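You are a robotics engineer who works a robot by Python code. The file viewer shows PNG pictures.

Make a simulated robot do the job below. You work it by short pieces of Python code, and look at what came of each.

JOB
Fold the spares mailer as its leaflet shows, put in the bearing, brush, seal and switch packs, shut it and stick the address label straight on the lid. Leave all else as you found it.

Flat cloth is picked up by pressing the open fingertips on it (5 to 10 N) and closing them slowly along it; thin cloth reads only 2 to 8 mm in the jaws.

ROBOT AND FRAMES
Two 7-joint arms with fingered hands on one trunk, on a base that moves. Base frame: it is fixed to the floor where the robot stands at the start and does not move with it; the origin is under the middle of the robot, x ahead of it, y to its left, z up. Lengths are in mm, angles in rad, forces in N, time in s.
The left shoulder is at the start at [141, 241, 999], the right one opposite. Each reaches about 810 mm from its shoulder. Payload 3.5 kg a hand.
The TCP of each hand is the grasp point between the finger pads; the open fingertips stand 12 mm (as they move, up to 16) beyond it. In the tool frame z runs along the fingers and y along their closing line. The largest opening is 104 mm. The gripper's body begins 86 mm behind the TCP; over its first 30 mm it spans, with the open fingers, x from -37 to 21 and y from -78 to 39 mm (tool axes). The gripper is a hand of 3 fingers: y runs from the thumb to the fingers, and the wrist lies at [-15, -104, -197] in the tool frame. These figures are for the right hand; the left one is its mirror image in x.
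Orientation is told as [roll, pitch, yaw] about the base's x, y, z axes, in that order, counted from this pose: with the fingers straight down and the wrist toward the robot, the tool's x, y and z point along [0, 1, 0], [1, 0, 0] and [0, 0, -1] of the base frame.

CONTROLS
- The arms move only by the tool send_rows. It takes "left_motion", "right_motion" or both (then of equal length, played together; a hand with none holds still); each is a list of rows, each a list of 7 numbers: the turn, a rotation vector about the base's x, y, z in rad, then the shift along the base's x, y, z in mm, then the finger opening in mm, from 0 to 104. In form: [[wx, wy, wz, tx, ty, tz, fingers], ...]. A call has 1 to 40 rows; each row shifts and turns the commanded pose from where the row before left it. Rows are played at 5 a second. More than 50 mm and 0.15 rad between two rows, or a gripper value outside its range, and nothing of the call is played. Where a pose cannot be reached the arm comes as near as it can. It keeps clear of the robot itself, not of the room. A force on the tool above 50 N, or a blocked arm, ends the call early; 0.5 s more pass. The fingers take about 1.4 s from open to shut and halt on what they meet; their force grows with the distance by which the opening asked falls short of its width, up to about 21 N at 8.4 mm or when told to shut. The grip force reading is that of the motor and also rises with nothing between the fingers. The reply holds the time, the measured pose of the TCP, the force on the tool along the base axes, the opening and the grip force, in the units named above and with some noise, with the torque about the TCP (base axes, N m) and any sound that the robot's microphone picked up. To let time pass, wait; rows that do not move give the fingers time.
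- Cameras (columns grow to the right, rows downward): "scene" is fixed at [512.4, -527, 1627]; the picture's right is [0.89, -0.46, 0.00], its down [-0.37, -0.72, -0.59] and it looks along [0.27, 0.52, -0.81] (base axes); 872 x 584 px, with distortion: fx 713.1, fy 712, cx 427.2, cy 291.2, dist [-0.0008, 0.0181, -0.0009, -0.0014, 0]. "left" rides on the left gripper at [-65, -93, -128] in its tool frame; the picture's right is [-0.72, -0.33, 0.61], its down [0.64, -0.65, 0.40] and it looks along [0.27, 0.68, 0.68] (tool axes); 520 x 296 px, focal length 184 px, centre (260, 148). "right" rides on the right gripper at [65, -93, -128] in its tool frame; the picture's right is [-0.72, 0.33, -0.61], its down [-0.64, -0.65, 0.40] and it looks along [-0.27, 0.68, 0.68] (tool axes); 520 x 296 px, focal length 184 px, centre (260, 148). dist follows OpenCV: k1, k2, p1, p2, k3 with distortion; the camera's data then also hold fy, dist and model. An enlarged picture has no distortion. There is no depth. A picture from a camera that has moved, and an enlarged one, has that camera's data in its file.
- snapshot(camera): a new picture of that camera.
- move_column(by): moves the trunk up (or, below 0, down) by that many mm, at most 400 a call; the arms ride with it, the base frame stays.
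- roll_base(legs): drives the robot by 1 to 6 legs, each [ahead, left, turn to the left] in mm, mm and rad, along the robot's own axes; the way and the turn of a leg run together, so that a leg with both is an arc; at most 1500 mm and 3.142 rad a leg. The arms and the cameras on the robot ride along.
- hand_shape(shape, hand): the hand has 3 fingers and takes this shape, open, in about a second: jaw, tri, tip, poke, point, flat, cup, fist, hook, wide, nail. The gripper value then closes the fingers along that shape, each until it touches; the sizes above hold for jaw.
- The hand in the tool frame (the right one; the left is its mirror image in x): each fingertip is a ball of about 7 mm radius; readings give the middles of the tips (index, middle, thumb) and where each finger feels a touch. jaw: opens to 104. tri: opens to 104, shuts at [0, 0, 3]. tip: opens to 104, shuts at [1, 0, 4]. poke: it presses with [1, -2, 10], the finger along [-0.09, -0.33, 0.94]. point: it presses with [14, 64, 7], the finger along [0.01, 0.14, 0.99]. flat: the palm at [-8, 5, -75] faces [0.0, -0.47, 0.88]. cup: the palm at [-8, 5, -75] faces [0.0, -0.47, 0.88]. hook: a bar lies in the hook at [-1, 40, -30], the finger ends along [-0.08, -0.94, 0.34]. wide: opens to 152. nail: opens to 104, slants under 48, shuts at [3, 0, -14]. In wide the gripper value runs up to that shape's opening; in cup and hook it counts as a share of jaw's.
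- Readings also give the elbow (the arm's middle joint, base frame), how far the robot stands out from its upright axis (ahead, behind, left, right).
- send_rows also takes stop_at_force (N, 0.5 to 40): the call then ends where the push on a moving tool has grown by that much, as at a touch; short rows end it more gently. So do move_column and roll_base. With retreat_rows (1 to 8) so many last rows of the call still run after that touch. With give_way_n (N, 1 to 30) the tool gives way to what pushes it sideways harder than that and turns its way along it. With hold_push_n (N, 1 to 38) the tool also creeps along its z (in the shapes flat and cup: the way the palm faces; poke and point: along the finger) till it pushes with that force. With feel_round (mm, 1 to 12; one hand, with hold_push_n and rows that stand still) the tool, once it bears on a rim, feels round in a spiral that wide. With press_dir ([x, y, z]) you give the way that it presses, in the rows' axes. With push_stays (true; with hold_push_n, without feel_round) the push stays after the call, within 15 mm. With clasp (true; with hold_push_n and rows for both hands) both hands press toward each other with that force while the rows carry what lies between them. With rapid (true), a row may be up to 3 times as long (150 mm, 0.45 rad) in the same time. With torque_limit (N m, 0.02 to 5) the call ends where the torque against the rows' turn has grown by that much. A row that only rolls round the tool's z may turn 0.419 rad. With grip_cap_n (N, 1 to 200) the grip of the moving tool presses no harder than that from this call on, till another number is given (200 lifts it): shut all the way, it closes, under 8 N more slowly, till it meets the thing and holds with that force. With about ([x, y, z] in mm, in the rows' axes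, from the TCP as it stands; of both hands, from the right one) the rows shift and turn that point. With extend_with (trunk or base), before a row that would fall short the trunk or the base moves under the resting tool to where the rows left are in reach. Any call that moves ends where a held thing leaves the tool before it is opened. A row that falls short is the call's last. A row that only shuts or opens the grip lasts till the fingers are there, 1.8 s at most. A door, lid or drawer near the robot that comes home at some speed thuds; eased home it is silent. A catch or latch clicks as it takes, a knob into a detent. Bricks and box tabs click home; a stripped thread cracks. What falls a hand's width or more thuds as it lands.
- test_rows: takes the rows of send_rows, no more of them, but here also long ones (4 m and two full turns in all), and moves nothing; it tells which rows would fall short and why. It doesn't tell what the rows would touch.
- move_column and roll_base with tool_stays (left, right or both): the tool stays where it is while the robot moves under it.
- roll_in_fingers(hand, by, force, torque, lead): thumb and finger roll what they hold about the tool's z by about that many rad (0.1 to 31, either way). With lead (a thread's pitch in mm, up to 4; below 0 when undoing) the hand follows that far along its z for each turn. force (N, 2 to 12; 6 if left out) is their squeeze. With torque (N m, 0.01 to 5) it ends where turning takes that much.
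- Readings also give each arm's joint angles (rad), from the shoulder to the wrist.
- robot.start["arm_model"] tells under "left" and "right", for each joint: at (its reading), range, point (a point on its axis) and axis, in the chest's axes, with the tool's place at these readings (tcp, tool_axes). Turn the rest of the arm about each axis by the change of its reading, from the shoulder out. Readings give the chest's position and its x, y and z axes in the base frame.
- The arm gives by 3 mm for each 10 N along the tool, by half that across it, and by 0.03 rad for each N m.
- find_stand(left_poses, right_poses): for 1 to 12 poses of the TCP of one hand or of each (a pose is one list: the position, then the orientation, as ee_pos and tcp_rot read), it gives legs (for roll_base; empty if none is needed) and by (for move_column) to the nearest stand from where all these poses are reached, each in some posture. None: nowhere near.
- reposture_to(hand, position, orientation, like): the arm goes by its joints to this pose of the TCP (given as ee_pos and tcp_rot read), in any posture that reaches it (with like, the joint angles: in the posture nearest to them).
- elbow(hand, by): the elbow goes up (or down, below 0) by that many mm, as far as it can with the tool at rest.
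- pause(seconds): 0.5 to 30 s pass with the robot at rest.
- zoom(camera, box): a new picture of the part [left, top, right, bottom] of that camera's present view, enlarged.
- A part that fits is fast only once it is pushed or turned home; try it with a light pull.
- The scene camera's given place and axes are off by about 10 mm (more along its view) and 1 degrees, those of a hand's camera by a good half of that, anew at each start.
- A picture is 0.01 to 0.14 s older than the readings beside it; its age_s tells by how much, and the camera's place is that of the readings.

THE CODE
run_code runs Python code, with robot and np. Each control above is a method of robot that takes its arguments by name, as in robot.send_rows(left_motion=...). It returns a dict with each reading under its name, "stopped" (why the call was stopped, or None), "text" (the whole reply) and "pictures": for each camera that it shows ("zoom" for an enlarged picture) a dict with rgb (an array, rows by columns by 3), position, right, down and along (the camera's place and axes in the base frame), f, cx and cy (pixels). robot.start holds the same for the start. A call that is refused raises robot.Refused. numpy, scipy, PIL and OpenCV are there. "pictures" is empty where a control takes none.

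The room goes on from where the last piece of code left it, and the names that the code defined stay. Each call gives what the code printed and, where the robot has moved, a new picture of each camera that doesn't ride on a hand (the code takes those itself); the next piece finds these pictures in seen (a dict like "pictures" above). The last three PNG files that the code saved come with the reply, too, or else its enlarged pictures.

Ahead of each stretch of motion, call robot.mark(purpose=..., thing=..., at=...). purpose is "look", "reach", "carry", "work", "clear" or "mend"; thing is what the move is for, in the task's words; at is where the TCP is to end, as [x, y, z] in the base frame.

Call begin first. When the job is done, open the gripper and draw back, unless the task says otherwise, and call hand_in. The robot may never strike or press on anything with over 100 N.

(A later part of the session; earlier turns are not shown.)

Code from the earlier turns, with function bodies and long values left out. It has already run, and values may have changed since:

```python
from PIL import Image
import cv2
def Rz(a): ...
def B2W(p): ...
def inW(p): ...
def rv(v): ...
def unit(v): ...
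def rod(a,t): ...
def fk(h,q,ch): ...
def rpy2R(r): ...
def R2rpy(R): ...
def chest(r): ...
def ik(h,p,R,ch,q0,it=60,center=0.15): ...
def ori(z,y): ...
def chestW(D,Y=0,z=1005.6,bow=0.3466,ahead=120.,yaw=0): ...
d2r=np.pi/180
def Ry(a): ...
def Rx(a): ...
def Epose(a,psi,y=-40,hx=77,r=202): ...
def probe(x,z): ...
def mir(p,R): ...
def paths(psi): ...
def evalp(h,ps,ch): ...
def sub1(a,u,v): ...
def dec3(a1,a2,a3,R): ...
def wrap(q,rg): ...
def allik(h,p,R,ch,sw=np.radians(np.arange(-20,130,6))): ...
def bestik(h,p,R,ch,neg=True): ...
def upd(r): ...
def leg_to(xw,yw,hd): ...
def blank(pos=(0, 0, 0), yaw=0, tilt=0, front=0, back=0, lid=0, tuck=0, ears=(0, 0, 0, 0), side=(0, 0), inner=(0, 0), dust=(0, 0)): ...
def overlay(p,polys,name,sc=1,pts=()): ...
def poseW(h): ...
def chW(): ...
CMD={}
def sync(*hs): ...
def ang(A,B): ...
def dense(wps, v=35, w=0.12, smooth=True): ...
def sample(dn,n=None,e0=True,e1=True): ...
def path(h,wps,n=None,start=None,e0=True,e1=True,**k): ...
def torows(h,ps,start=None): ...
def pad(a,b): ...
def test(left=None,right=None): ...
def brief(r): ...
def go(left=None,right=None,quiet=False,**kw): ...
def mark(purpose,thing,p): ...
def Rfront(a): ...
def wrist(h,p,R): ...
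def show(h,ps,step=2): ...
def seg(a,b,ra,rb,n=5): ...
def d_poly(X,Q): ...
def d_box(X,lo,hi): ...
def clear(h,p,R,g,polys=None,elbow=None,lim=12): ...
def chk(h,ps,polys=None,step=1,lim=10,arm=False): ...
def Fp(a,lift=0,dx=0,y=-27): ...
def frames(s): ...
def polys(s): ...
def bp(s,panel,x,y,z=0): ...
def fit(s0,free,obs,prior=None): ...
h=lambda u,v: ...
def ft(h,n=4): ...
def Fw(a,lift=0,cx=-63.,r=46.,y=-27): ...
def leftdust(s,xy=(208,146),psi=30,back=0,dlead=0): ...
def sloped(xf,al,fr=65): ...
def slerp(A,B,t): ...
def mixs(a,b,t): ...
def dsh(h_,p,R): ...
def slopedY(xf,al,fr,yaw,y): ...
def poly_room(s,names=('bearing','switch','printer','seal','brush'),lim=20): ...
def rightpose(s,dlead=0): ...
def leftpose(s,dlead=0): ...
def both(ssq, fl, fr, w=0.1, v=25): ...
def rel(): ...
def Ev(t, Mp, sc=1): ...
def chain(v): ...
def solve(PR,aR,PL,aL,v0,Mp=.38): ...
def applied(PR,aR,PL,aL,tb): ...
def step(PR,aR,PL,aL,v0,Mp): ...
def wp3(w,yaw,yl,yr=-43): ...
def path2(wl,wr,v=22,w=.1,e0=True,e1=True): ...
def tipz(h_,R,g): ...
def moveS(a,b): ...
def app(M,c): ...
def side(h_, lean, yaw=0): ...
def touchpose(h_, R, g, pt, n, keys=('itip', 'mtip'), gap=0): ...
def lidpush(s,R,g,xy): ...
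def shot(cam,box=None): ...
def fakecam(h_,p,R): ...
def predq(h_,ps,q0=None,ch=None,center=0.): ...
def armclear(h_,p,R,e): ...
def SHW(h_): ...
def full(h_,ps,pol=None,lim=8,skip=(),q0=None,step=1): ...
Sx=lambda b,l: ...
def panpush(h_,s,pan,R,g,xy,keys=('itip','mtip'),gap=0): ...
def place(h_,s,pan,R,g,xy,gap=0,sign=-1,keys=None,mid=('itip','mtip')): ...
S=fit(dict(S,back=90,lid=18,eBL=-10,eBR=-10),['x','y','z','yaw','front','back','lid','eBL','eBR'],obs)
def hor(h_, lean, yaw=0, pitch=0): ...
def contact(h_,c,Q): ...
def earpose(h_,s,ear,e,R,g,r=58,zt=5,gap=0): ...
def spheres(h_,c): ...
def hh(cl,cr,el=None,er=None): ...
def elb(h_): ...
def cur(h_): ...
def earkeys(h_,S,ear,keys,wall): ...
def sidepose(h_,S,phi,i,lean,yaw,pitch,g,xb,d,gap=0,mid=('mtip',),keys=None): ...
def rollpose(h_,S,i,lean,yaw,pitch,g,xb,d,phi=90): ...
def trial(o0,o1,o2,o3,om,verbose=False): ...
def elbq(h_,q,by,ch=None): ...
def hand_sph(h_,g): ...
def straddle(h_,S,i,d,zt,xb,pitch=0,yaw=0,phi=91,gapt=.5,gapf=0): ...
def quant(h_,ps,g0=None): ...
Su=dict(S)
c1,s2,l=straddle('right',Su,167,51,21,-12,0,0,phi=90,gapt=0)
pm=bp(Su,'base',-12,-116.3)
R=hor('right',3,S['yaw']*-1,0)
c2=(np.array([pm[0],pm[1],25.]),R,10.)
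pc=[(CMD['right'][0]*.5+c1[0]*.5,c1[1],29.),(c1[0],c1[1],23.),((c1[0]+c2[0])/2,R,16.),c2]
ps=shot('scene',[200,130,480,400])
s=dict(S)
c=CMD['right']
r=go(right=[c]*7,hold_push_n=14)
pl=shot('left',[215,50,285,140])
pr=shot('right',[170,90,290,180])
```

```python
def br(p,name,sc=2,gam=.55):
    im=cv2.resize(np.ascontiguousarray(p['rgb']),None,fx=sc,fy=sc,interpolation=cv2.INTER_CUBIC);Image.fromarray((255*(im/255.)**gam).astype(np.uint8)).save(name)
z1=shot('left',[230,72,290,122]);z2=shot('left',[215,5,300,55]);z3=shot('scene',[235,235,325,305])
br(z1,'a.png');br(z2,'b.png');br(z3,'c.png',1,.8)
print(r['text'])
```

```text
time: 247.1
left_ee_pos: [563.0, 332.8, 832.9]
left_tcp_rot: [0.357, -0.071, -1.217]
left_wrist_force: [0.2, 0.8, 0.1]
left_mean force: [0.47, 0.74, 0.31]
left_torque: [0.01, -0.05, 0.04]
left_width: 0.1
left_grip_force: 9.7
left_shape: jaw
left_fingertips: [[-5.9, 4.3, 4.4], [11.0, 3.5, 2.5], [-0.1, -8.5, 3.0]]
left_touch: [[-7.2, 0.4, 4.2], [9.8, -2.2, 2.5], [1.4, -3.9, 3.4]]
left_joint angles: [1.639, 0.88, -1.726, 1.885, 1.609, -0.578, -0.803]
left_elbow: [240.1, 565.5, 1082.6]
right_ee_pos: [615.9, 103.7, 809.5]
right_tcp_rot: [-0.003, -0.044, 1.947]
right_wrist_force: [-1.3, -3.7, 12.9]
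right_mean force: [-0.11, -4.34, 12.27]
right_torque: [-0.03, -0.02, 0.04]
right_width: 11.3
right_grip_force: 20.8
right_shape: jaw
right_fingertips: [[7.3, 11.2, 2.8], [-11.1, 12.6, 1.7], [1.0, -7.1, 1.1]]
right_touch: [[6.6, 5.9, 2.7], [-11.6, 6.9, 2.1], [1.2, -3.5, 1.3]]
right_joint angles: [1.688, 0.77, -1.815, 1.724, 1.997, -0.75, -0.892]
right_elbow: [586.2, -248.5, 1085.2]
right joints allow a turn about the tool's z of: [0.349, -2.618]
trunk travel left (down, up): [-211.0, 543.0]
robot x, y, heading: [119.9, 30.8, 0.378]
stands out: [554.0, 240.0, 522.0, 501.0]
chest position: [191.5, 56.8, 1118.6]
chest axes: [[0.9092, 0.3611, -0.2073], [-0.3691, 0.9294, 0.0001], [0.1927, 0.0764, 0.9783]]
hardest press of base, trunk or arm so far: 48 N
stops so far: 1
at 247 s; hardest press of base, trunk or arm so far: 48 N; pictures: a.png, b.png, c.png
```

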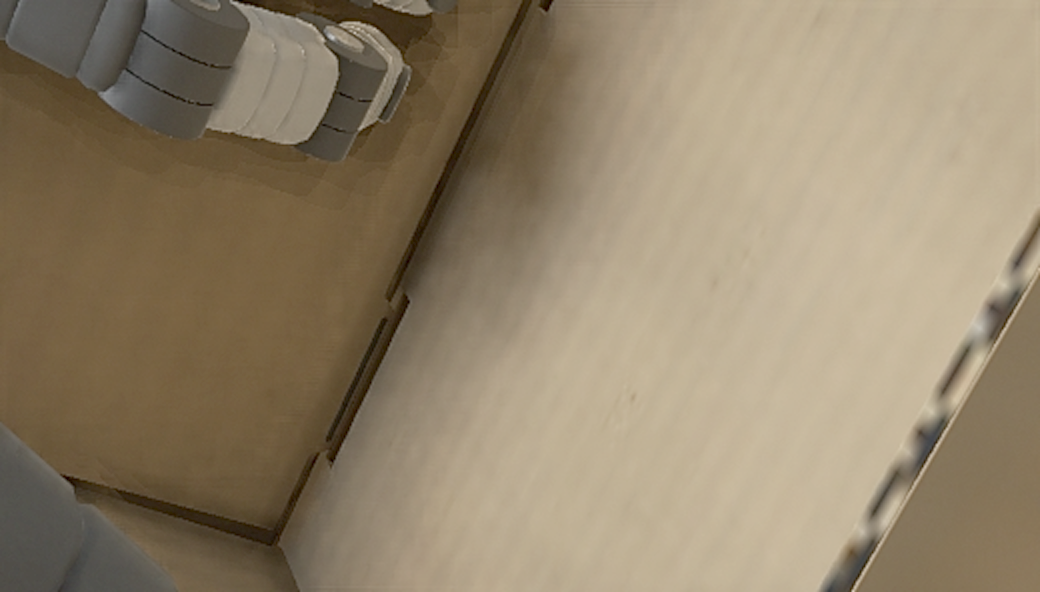

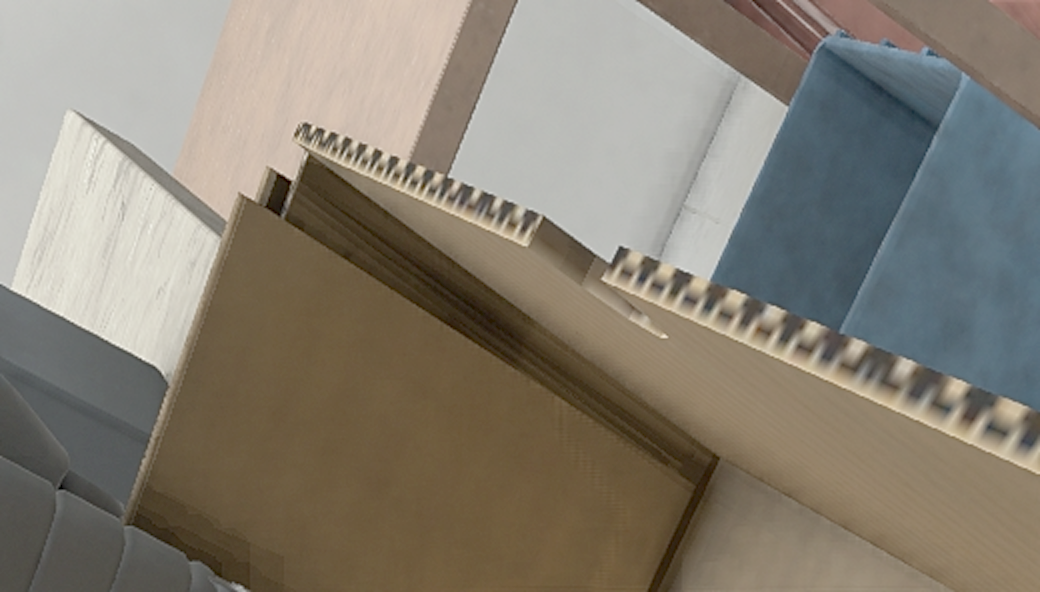

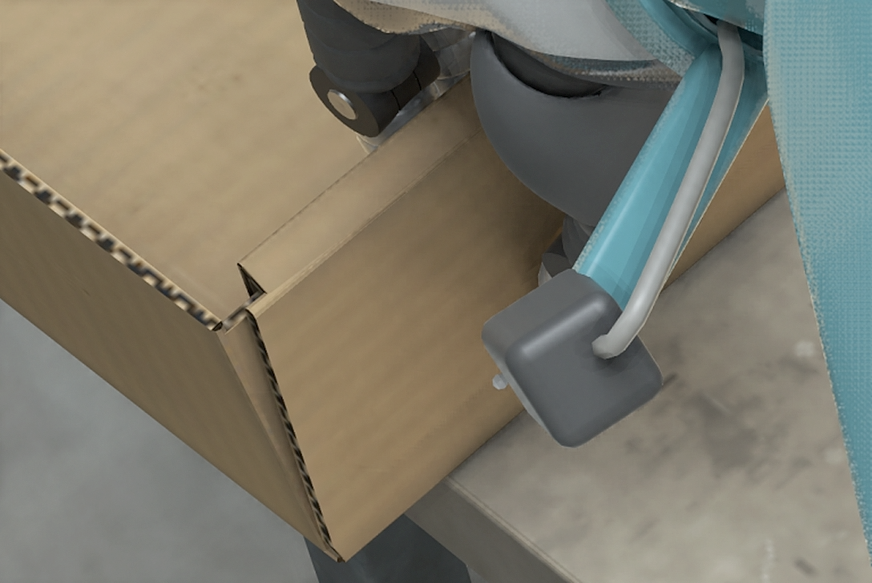

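```python
pR,RR=poseW('right');CMD['right']=(pR+[0,1.2,-4.5],CMD['right'][1],0.)
pL,RL=poseW('left');CMD['left']=(pL+[0,0,-.5],CMD['left'][1],0.)
Q=Rz(6*d2r);pR2=pL+Q@(pR-pL);pR2[2]=pR[2]
wl=[(CMD['left'][0],CMD['left'][1],0.),(CMD['left'][0],Rz(7*d2r)@CMD['left'][1],0.)]
wr=[(pR+[0,0,0],CMD['right'][1],0.),(pR2,Q@CMD['right'][1],0.)]
a,b=path2(wl,wr,v=8,w=.05)
Rq=Q@Ry(-28*d2r)@hor('right',3,0,0);cq=(np.array([pR2[0],pR2[1],17.]),Rq,0.)
pq=path('right',[cq],start=b[-1],w=.08)
print(len(a),test(left=a,right=b+pq))
s=dict(S);s.update(sR=90,iR=180,yaw=S['yaw']+6);xy=pL[:2]+(Q@(np.array([S['x'],S['y'],0])-pL))[:2];s['x'],s['y']=xy;print(xy)
full('right',pq,polys(s),lim=12,skip=('sideR','innerR','earFR','earBR'));
```

```text
5 every row is in reach
left fingertips at the last pose, as now bent (base frame): [[562.0, 326.0, 825.0], [575.0, 334.0, 832.0], [560.0, 340.0, 828.0]]
right fingertips at the last pose, as now bent (base frame): [[630.0, 117.0, 797.0], [643.0, 125.0, 806.0], [643.0, 103.0, 800.0]]
[-47.2  -0.5]
right 8 rows; arm clearance (131, 'printer') at 0 joint margin 0.58 end elbow [-252. -458.  295.] q [1.7, 0.9, -1.9, 1.9, 1.5, -0.4, -0.8]
   2 [ -47. -117.   21.] 0 [(12, 'itip', 'base')]
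   3 [ -47. -117.   20.] 0 [(11, 'itip', 'base'), (11, 'ttip', 'base')]
   4 [ -47. -117.   19.] 0 [(9, 'itip', 'base'), (11, 'ttip', 'base')]
   5 [ -47. -117.   18.] 0 [(8, 'itip', 'base'), (10, 'ttip', 'base'), (12, 'itip', 'table')]
   6 [ -47. -117.   17.] 0 [(7, 'itip', 'base'), (9, 'ttip', 'base'), (10, 'itip', 'table')]
   7 [ -47. -117.   17.] 0 [(7, 'itip', 'base'), (9, 'ttip', 'base'), (10, 'itip', 'table')]
at 247 s; hardest press of base, trunk or arm so far: 48 N; pictures: scene
```

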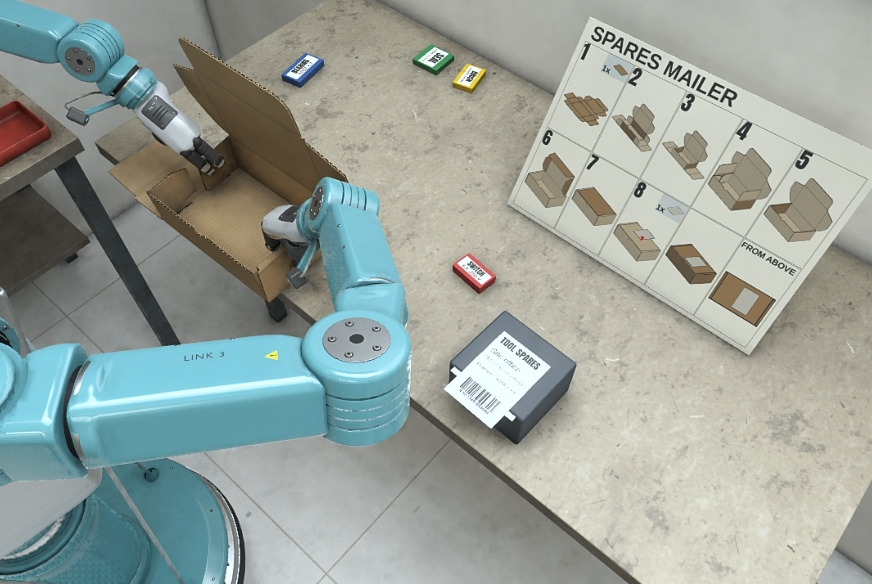

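```python
mark('work','right inner wall of the mailer',cq[0])
r=go(left=a,right=b)
S.update({k:s[k] for k in('x','y','yaw')})
r=go(right=pq,grip_cap_n=5,stop_at_force=16)
ps=shot('scene',[200,130,480,400]);pl=shot('left',[170,0,300,130]);pr=shot('right')
overlay(ps,polys(s),'a.png',1);br(pl,'b.png',2,.7);overlay(pr,polys(s),'c.png',2)
```

```text
t=248.6 stopped=None
 left: p=[-36.7 117.8  45.7] err=[ 0.1 -0.3  0.3] aerr=0.5 F=[1.8 0.9 1.4] T=[-0.005, -0.041, 0.01] w=0.1 g=8.8 elb=[-253.  456.  300.] q=[1.68, 0.88, -1.78, 1.96, 1.34, -0.54, -0.44]
 right: p=[ -47.5 -116.6   23.4] err=[-0.6  0.3  0.9] aerr=0.3 F=[-1.6  0.2  4.4] T=[-0.024, 0.02, -0.01] w=11.4 g=21.1 elb=[-216. -416.  287.] q=[1.65, 0.7, -1.74, 1.55, 2.1, -0.9, -1.11]
  left_touch: [[-7.1, -1.1, 3.7], [10.0, -1.9, 3.8], [1.4, -3.5, 2.4]]
  right_touch: [[7.1, 5.8, 2.4], [-10.7, 7.2, 2.5], [1.2, -3.8, 1.8]]
  left joints allow a turn about the tool's z of: [3.316, -2.094]
  right joints allow a turn about the tool's z of: [0.524, -2.269]
  hardest press of base, trunk or arm so far: 48 N
  stops so far: 1
t=250.7 stopped=None
 left: p=[-36.4 117.9  45.8] err=[ 0.3 -0.2  0.4] aerr=0.4 F=[-0.5  1.4  0.1] T=[-0.017, -0.015, 0.01] w=0.1 g=8.9 elb=[-253.  456.  300.] q=[1.68, 0.88, -1.78, 1.96, 1.34, -0.54, -0.45]
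 right: p=[ -46.9 -116.4   16.7] err=[ 0.   0.4 -0.3] aerr=0.4 F=[-0.6 -0.2  3.5] T=[0.011, 0.028, -0.01] w=11.8 g=5.0 elb=[-250. -458.  296.] q=[1.68, 0.89, -1.89, 1.95, 1.44, -0.4, -0.81]
  left_touch: [[-6.2, -0.9, 3.4], [9.8, -2.0, 4.2], [-0.2, -3.1, 3.2]]
  right_touch: [[5.8, 5.1, 2.8], [-11.8, 6.2, 3.4], [-0.1, -4.0, 1.8]]
  right joints allow a turn about the tool's z of: [0.0, -3.84]
  hardest press of base, trunk or arm so far: 48 N
  stops so far: 1
at 251 s; hardest press of base, trunk or arm so far: 48 N; pictures: scene, a.png, b.png, c.png
```

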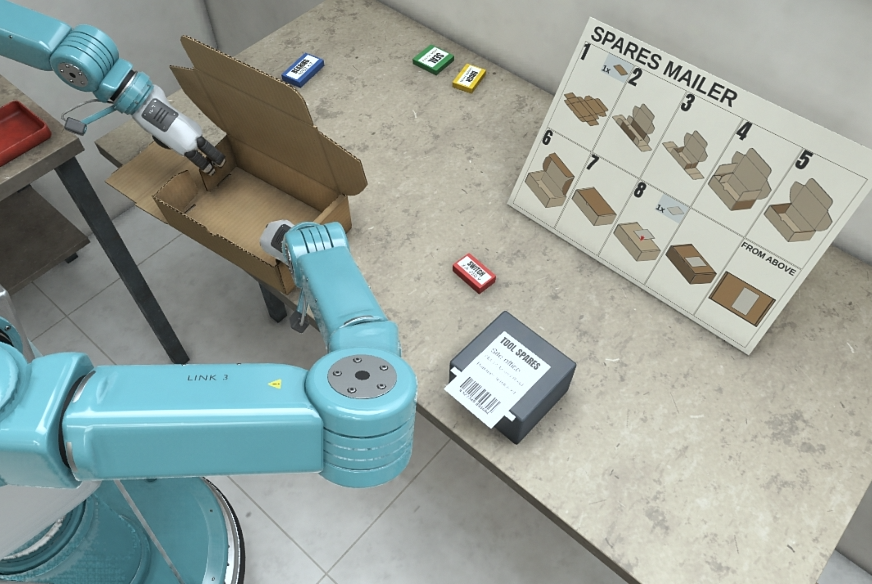

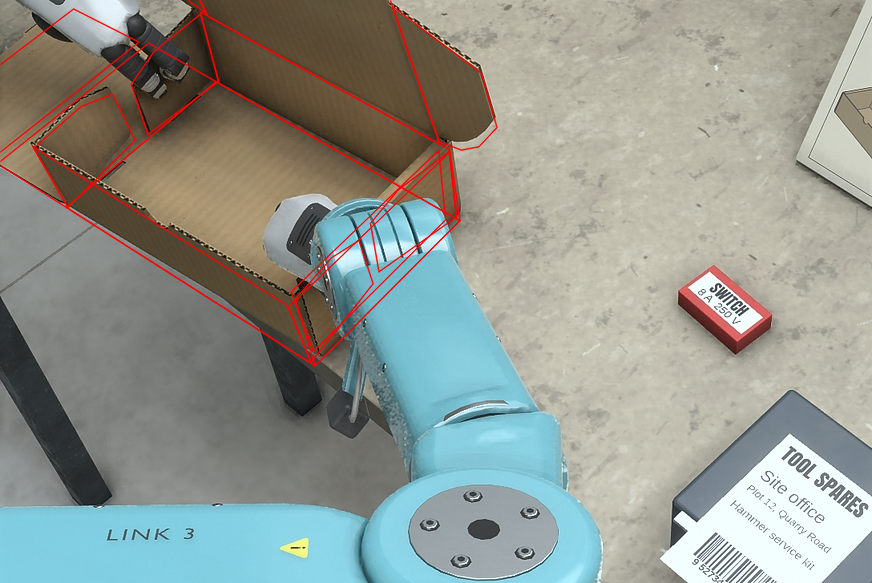

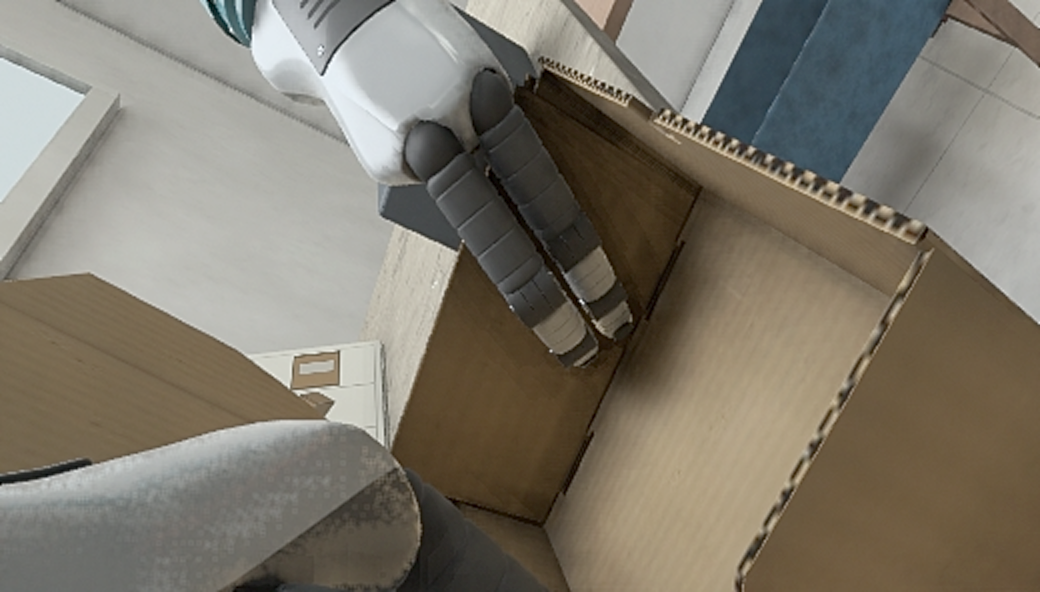

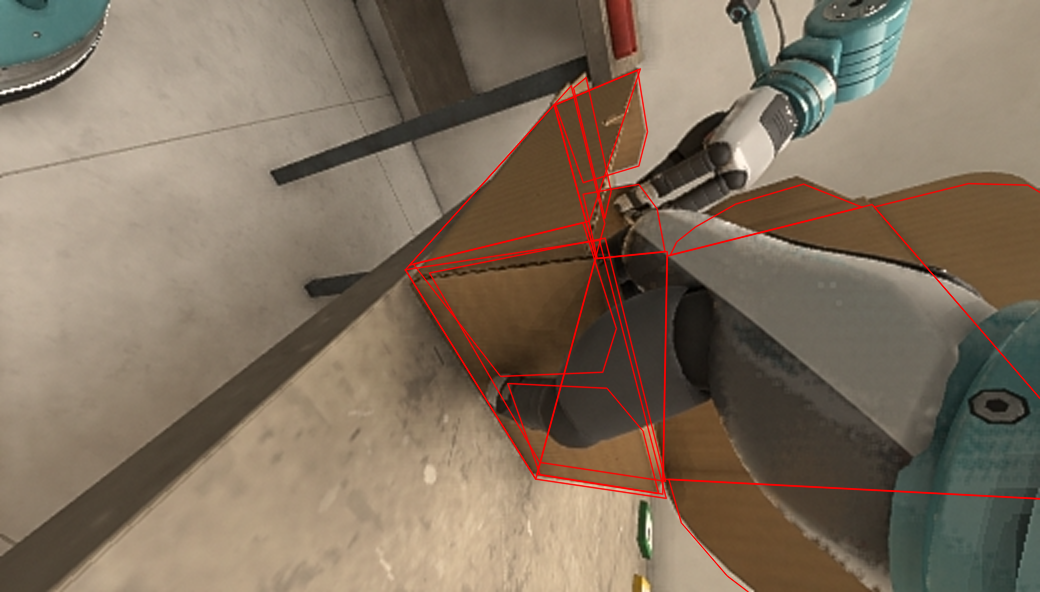

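```python
c=CMD['right'];c2=(c[0]+[0,0,-12],c[1],0.)
r=go(right=path('right',[c2],n=6,e0=False,e1=False),stop_at_force=14,grip_cap_n=8)
pl=shot('left',[170,0,300,130]);pr=shot('right',[230,80,400,260]);z1=shot('left',[205,72,285,122])
br(pl,'a.png',2,.7);br(pr,'b.png',2,.7);br(z1,'c.png')
```

```text
t=252.5 stopped=None
 left: p=[-36.9 117.8  45.8] err=[-0.1 -0.3  0.4] aerr=0.5 F=[ 0.1  0.9 -0.3] T=[-0.011, -0.028, -0.01] w=0.1 g=9.3 elb=[-253.  456.  300.] q=[1.68, 0.88, -1.78, 1.96, 1.34, -0.54, -0.45]
 right: p=[ -45.9 -116.    10.5] err=[1.  0.8 5.5] aerr=0.5 F=[-0.9 -1.4 12.8] T=[0.043, 0.026, -0.01] w=10.7 g=7.8 elb=[-249. -458.  290.] q=[1.65, 0.88, -1.89, 1.93, 1.42, -0.38, -0.81]
  left_touch: [[-6.5, -1.0, 3.8], [10.3, -1.8, 3.9], [0.2, -3.9, 3.1]]
  right_touch: [[7.8, 8.0, 8.2], [-11.5, 4.8, 2.4], [0.3, -5.3, 2.9]]
  right joints allow a turn about the tool's z of: [0.0, -3.84]
  hardest press of base, trunk or arm so far: 48 N
  stops so far: 1
at 252 s; hardest press of base, trunk or arm so far: 48 N; pictures: scene, a.png, b.png, c.png
```

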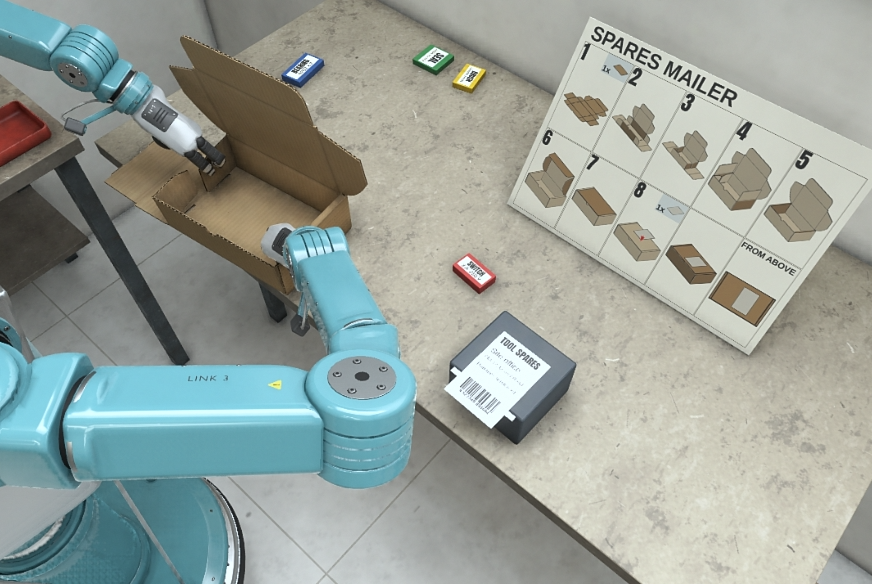

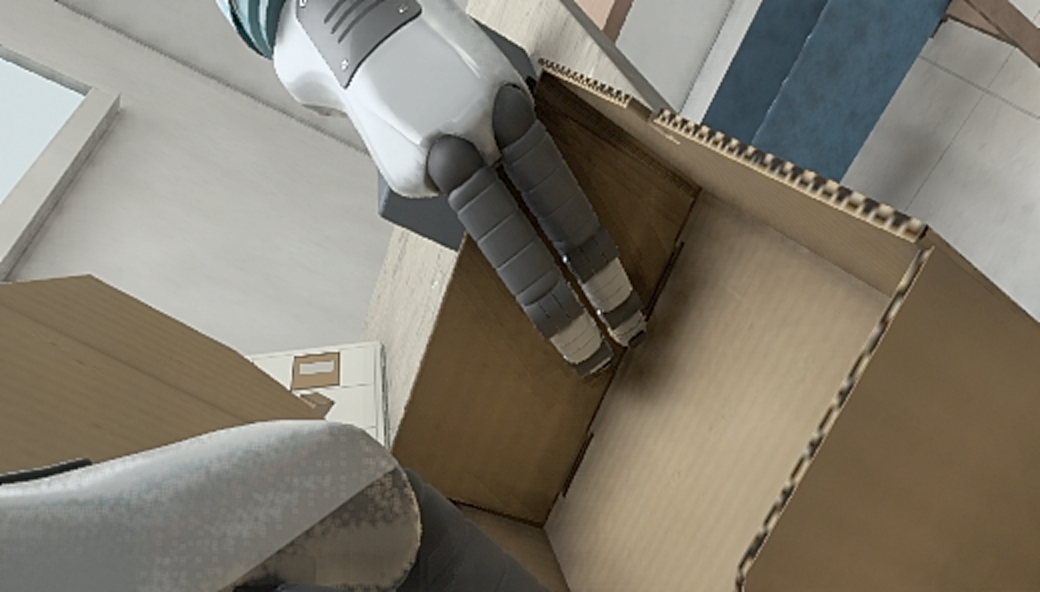

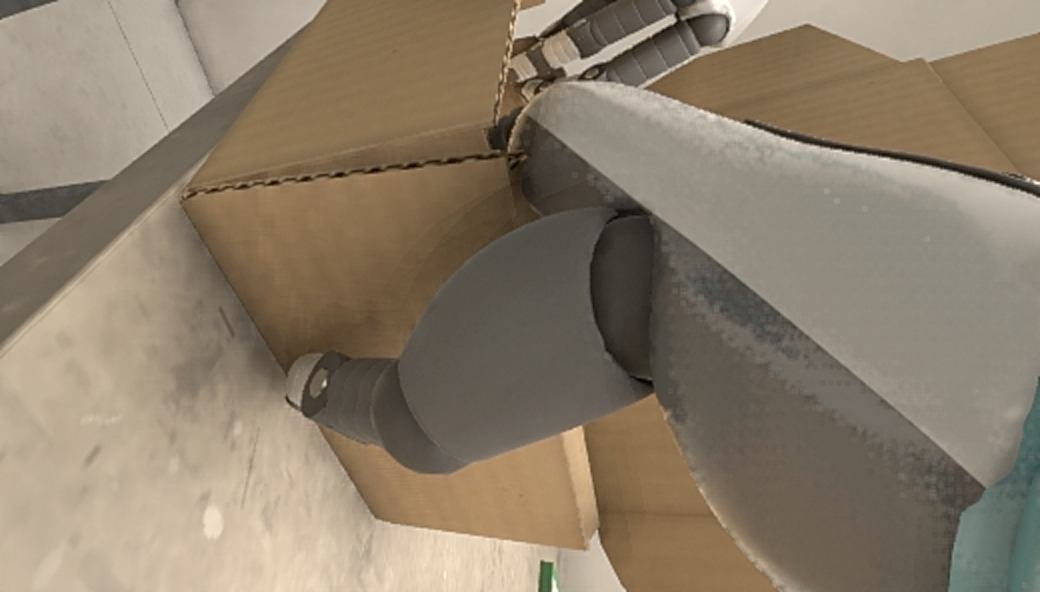

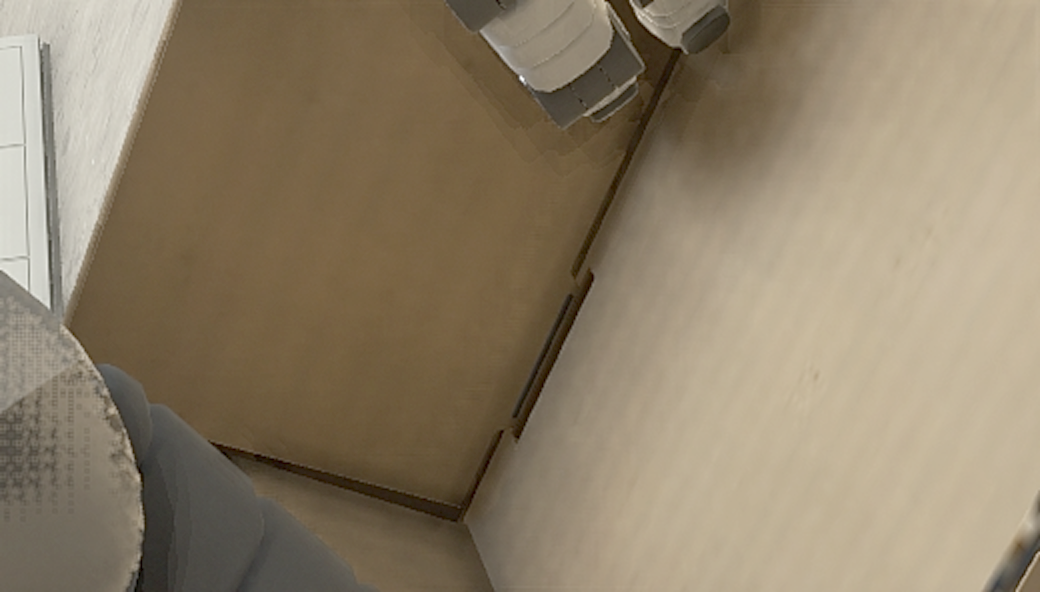

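```python
pR,RR=poseW('right');tip=pR+RR@np.array([7,11,2.8])
Rn2=Rz(6*d2r)@Ry(-32*d2r)@hor('right',11,0,0);pn2=tip-Rn2@np.array([7,11,2.8])+[0,0,-1];print(pR,pn2)
ps_=path('right',[(pn2,Rn2,0.)],n=5)
r=go(right=ps_,stop_at_force=16)
pl=shot('left',[170,0,300,130]);pr=shot('right',[230,80,400,260]);z1=shot('left',[205,72,285,122])
br(pl,'a.png',2,.7);br(pr,'b.png',2,.7);br(z1,'c.png')
```

```text
[ -45.9 -116.    10.5] [ -45.4 -116.2    8.4]
t=254.0 stopped=None
 left: p=[-37.  117.5  45.8] err=[-0.2 -0.6  0.4] aerr=0.5 F=[-1.1 -0.3  1.9] T=[-0.02, -0.024, 0.03] w=0.1 g=8.1 elb=[-253.  456.  300.] q=[1.68, 0.88, -1.78, 1.96, 1.35, -0.54, -0.45]
 right: p=[ -44.5 -115.8   11.7] err=[0.9 0.4 3.3] aerr=1.1 F=[-1.4  5.8 12.8] T=[-0.624, 0.6, -0.44] w=11.3 g=8.0 elb=[-268. -470.  270.] q=[1.54, 0.94, -1.79, 1.89, 1.81, -0.32, -1.31]
  left_touch: [[-6.9, -0.9, 3.2], [9.6, -1.8, 3.3], [0.3, -3.8, 2.8]]
  right_touch: [[6.4, 3.7, 1.6], [-10.7, 5.7, 0.5], [2.0, -4.5, 2.6]]
  right joints allow a turn about the tool's z of: [0.175, -3.84]
  hardest press of base, trunk or arm so far: 48 N
  stops so far: 1
at 254 s; hardest press of base, trunk or arm so far: 48 N; pictures: scene, a.png, b.png, c.png
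```

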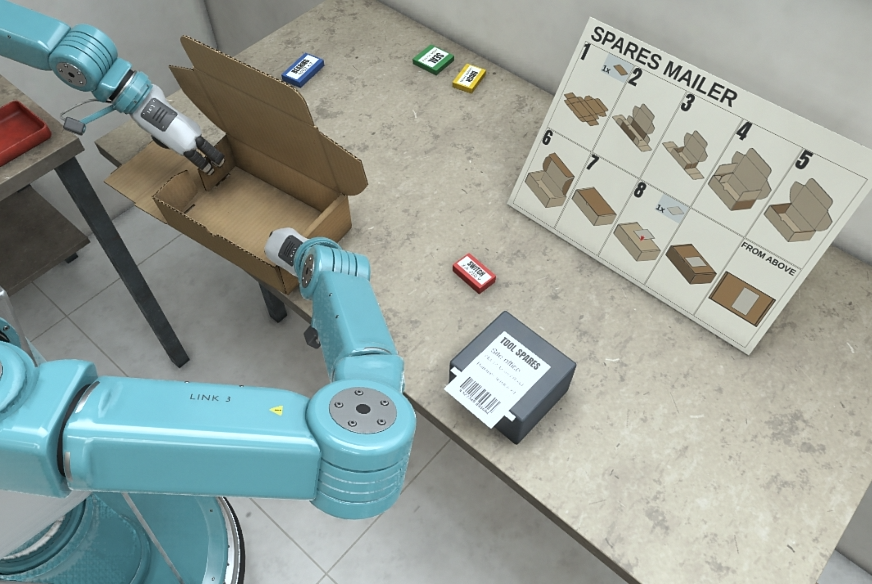

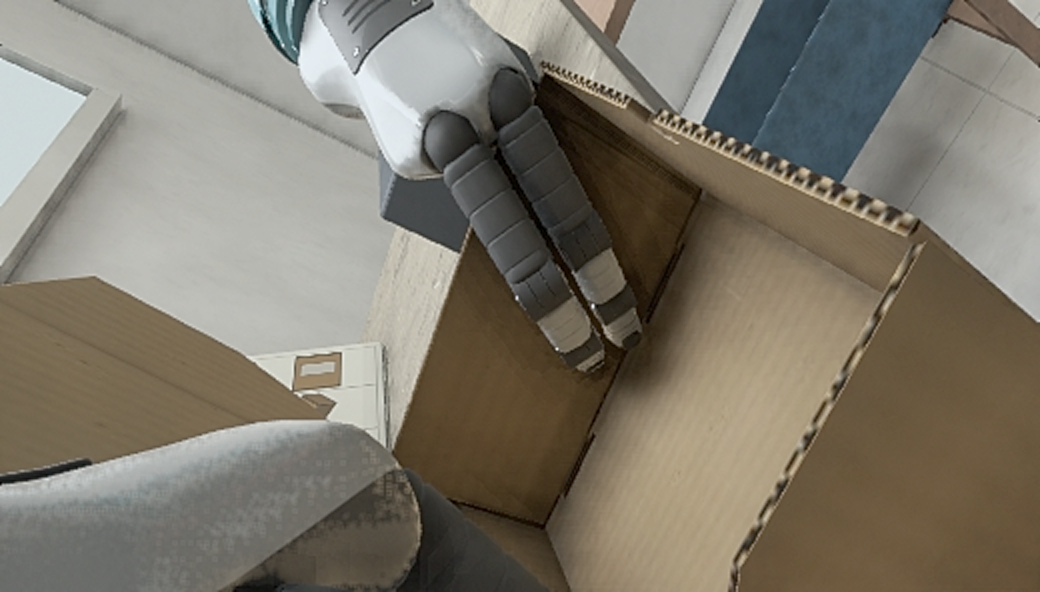

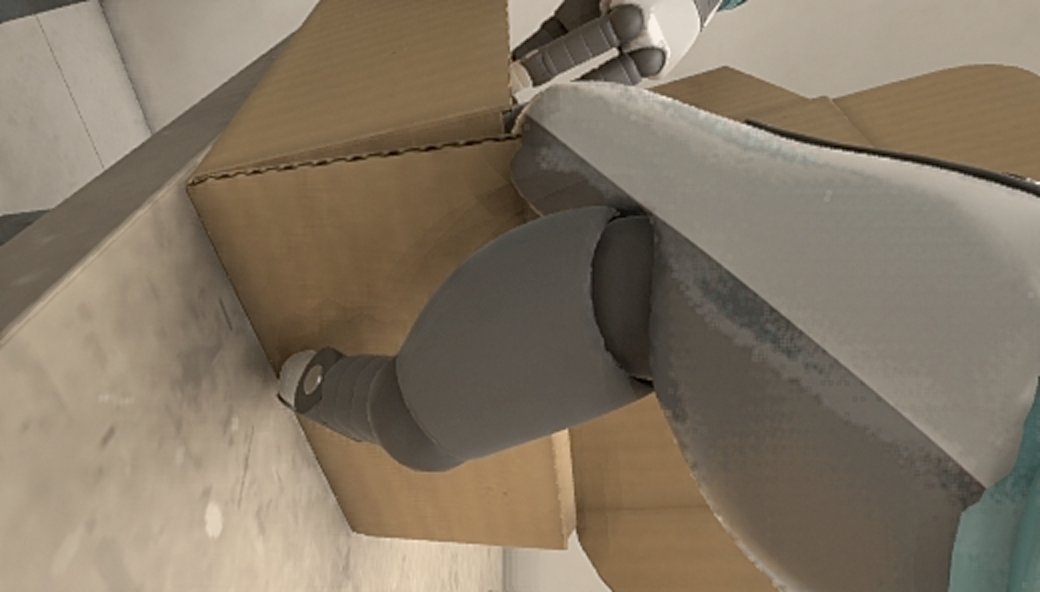

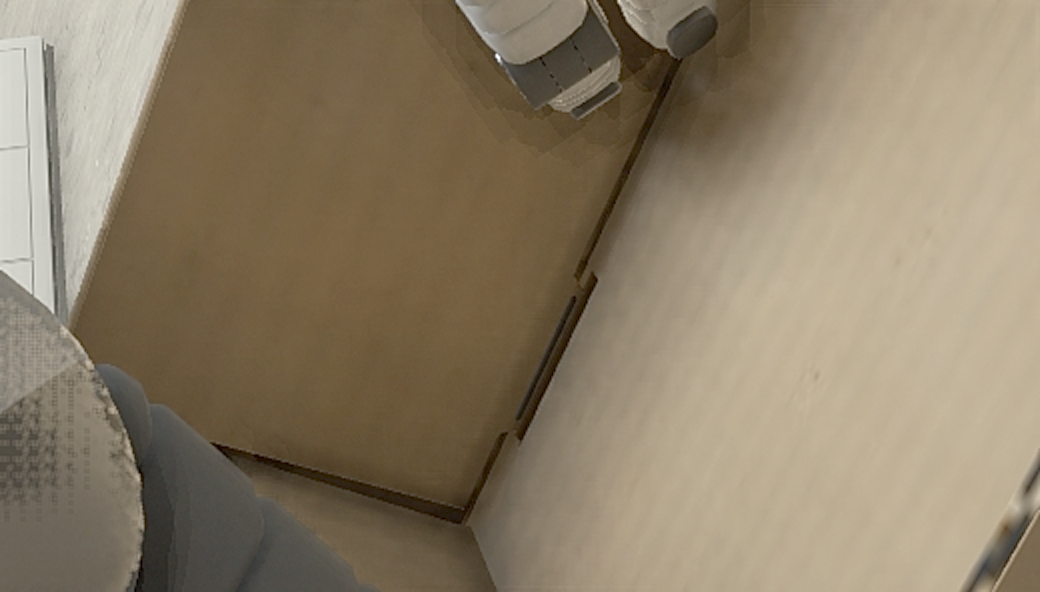

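```python
c=CMD['right'];c2=(c[0]+[0,1.5,-6],c[1],0.)
r=go(right=path('right',[c2],n=5,e0=False,e1=False)+[c2],stop_at_force=16)
pl=shot('left',[170,0,300,130]);pr=shot('right',[230,80,400,260]);z1=shot('left',[205,72,285,122])
br(pl,'a.png',2,.7);br(pr,'b.png',2,.7);br(z1,'c.png')
```

```text
t=255.4 stopped=None
 left: p=[-37.2 117.2  45.5] err=[-0.5 -0.9  0.1] aerr=0.5 F=[-0.9 -0.3  1.7] T=[-0.011, -0.028, 0.0] w=0.1 g=9.0 elb=[-256.  455.  299.] q=[1.68, 0.88, -1.78, 1.95, 1.35, -0.53, -0.45]
 right: p=[ -46.2 -115.1    9.7] err=[-0.8 -0.5  7.3] aerr=1.3 F=[-3.7  0.9 19.9] T=[-0.647, 0.813, -0.48] w=10.3 g=8.3 elb=[-262. -468.  275.] q=[1.56, 0.93, -1.83, 1.88, 1.84, -0.3, -1.33]
  left_touch: [[-6.4, -0.4, 3.6], [9.8, -1.7, 2.9], [0.6, -4.0, 3.0]]
  right_touch: [[4.6, 2.8, 2.1], -, [1.2, -4.9, 2.2]]
  right joints allow a turn about the tool's z of: [0.175, -3.84]
  hardest press of base, trunk or arm so far: 48 N
  stops so far: 1
at 255 s; hardest press of base, trunk or arm so far: 48 N; pictures: scene, a.png, b.png, c.png
```

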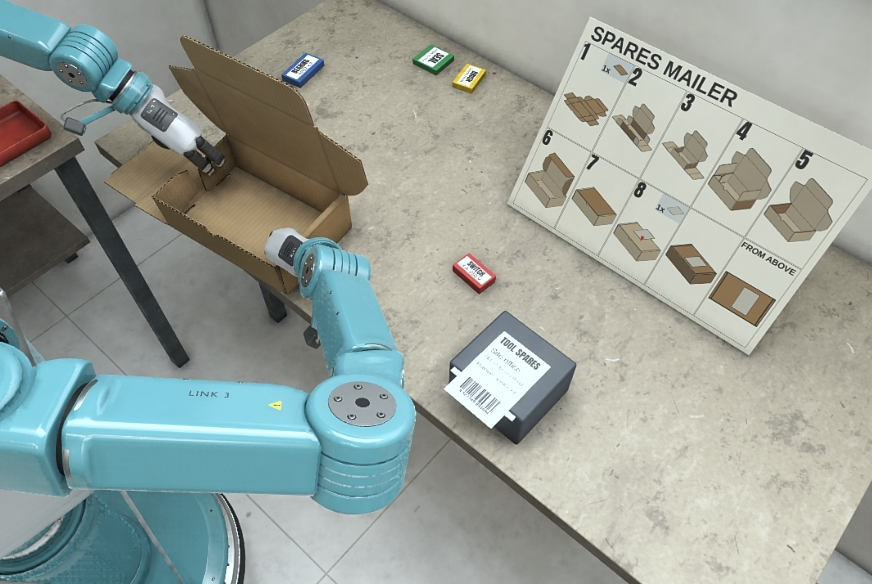

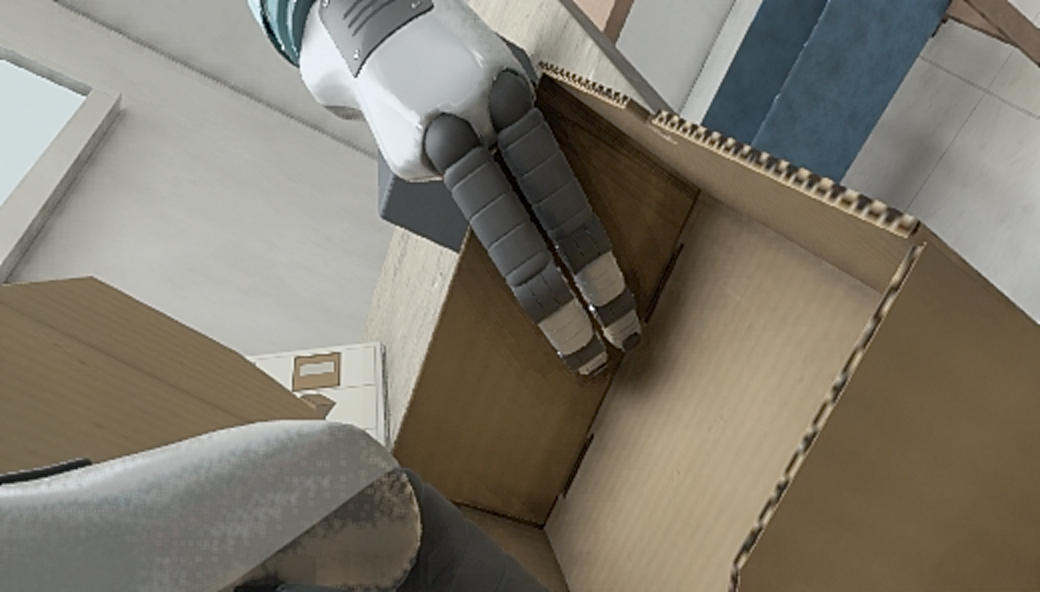

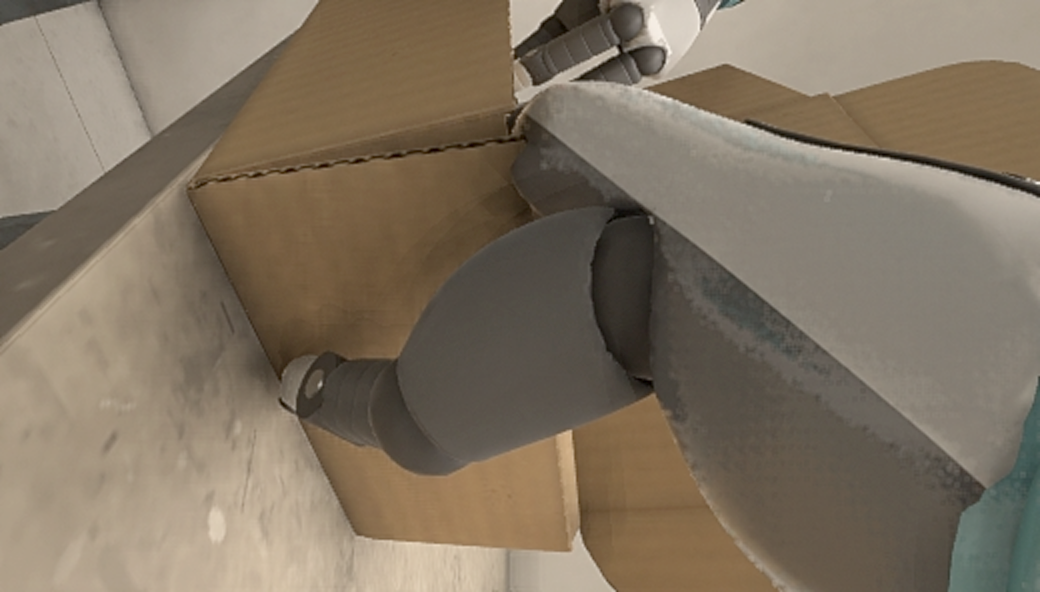

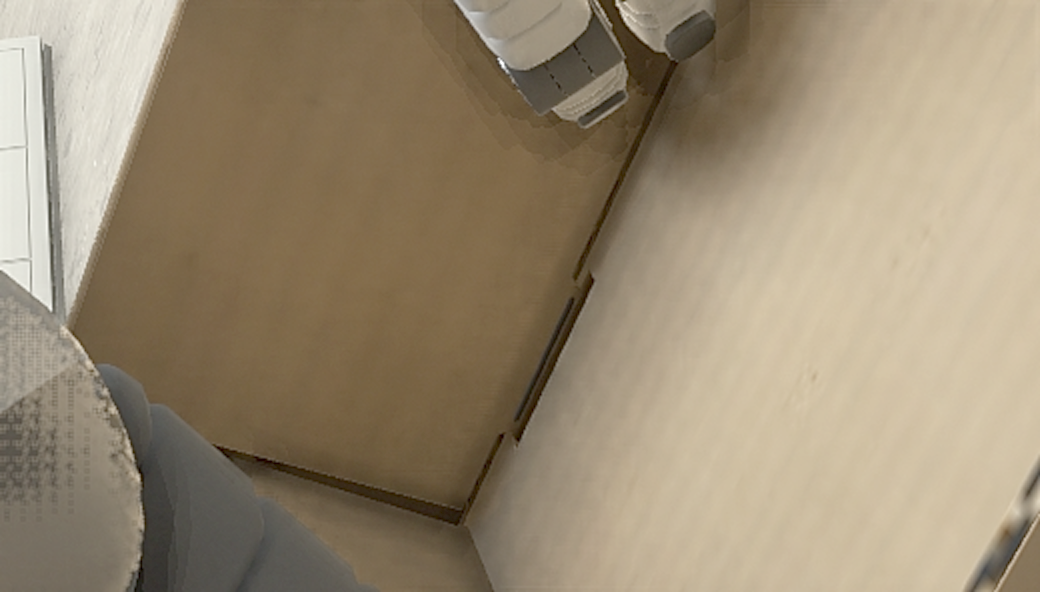

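```python
c=CMD['right'];c2=(c[0]+[1,1.5,-9],c[1],0.)
r=go(right=path('right',[c2],n=6,e0=False,e1=False)+[c2],stop_at_force=18,grip_cap_n=6)
pl=shot('left',[170,0,300,130]);pr=shot('right',[230,80,400,260]);z1=shot('left',[205,72,285,122])
br(pl,'a.png',2,.7);br(pr,'b.png',2,.7);br(z1,'c.png')
```

```text
t=257.0 stopped=None
 left: p=[-38.7 117.6  46.2] err=[-1.9 -0.5  0.8] aerr=0.6 F=[0.3 1.5 1.5] T=[-0.017, -0.015, 0.01] w=0.1 g=8.9 elb=[-256.  455.  299.] q=[1.68, 0.88, -1.79, 1.95, 1.35, -0.53, -0.45]
 right: p=[ -44.  -113.4    8.4] err=[ 0.4 -0.2 15. ] aerr=1.3 F=[-9.1 -0.7 35.8] T=[-0.778, 0.918, -0.52] w=10.7 g=6.0 elb=[-263. -465.  273.] q=[1.55, 0.92, -1.83, 1.87, 1.84, -0.29, -1.33]
  left_touch: [[-7.1, -1.2, 4.4], [9.7, -1.8, 3.2], [-0.1, -3.4, 2.4]]
  right_touch: [[9.4, 8.1, 10.2], -, [-0.9, -8.0, 2.7]]
  right joints allow a turn about the tool's z of: [3.491, -3.84]
  hardest press of base, trunk or arm so far: 48 N
  stops so far: 1
at 257 s; hardest press of base, trunk or arm so far: 48 N; pictures: scene, a.png, b.png, c.png
```

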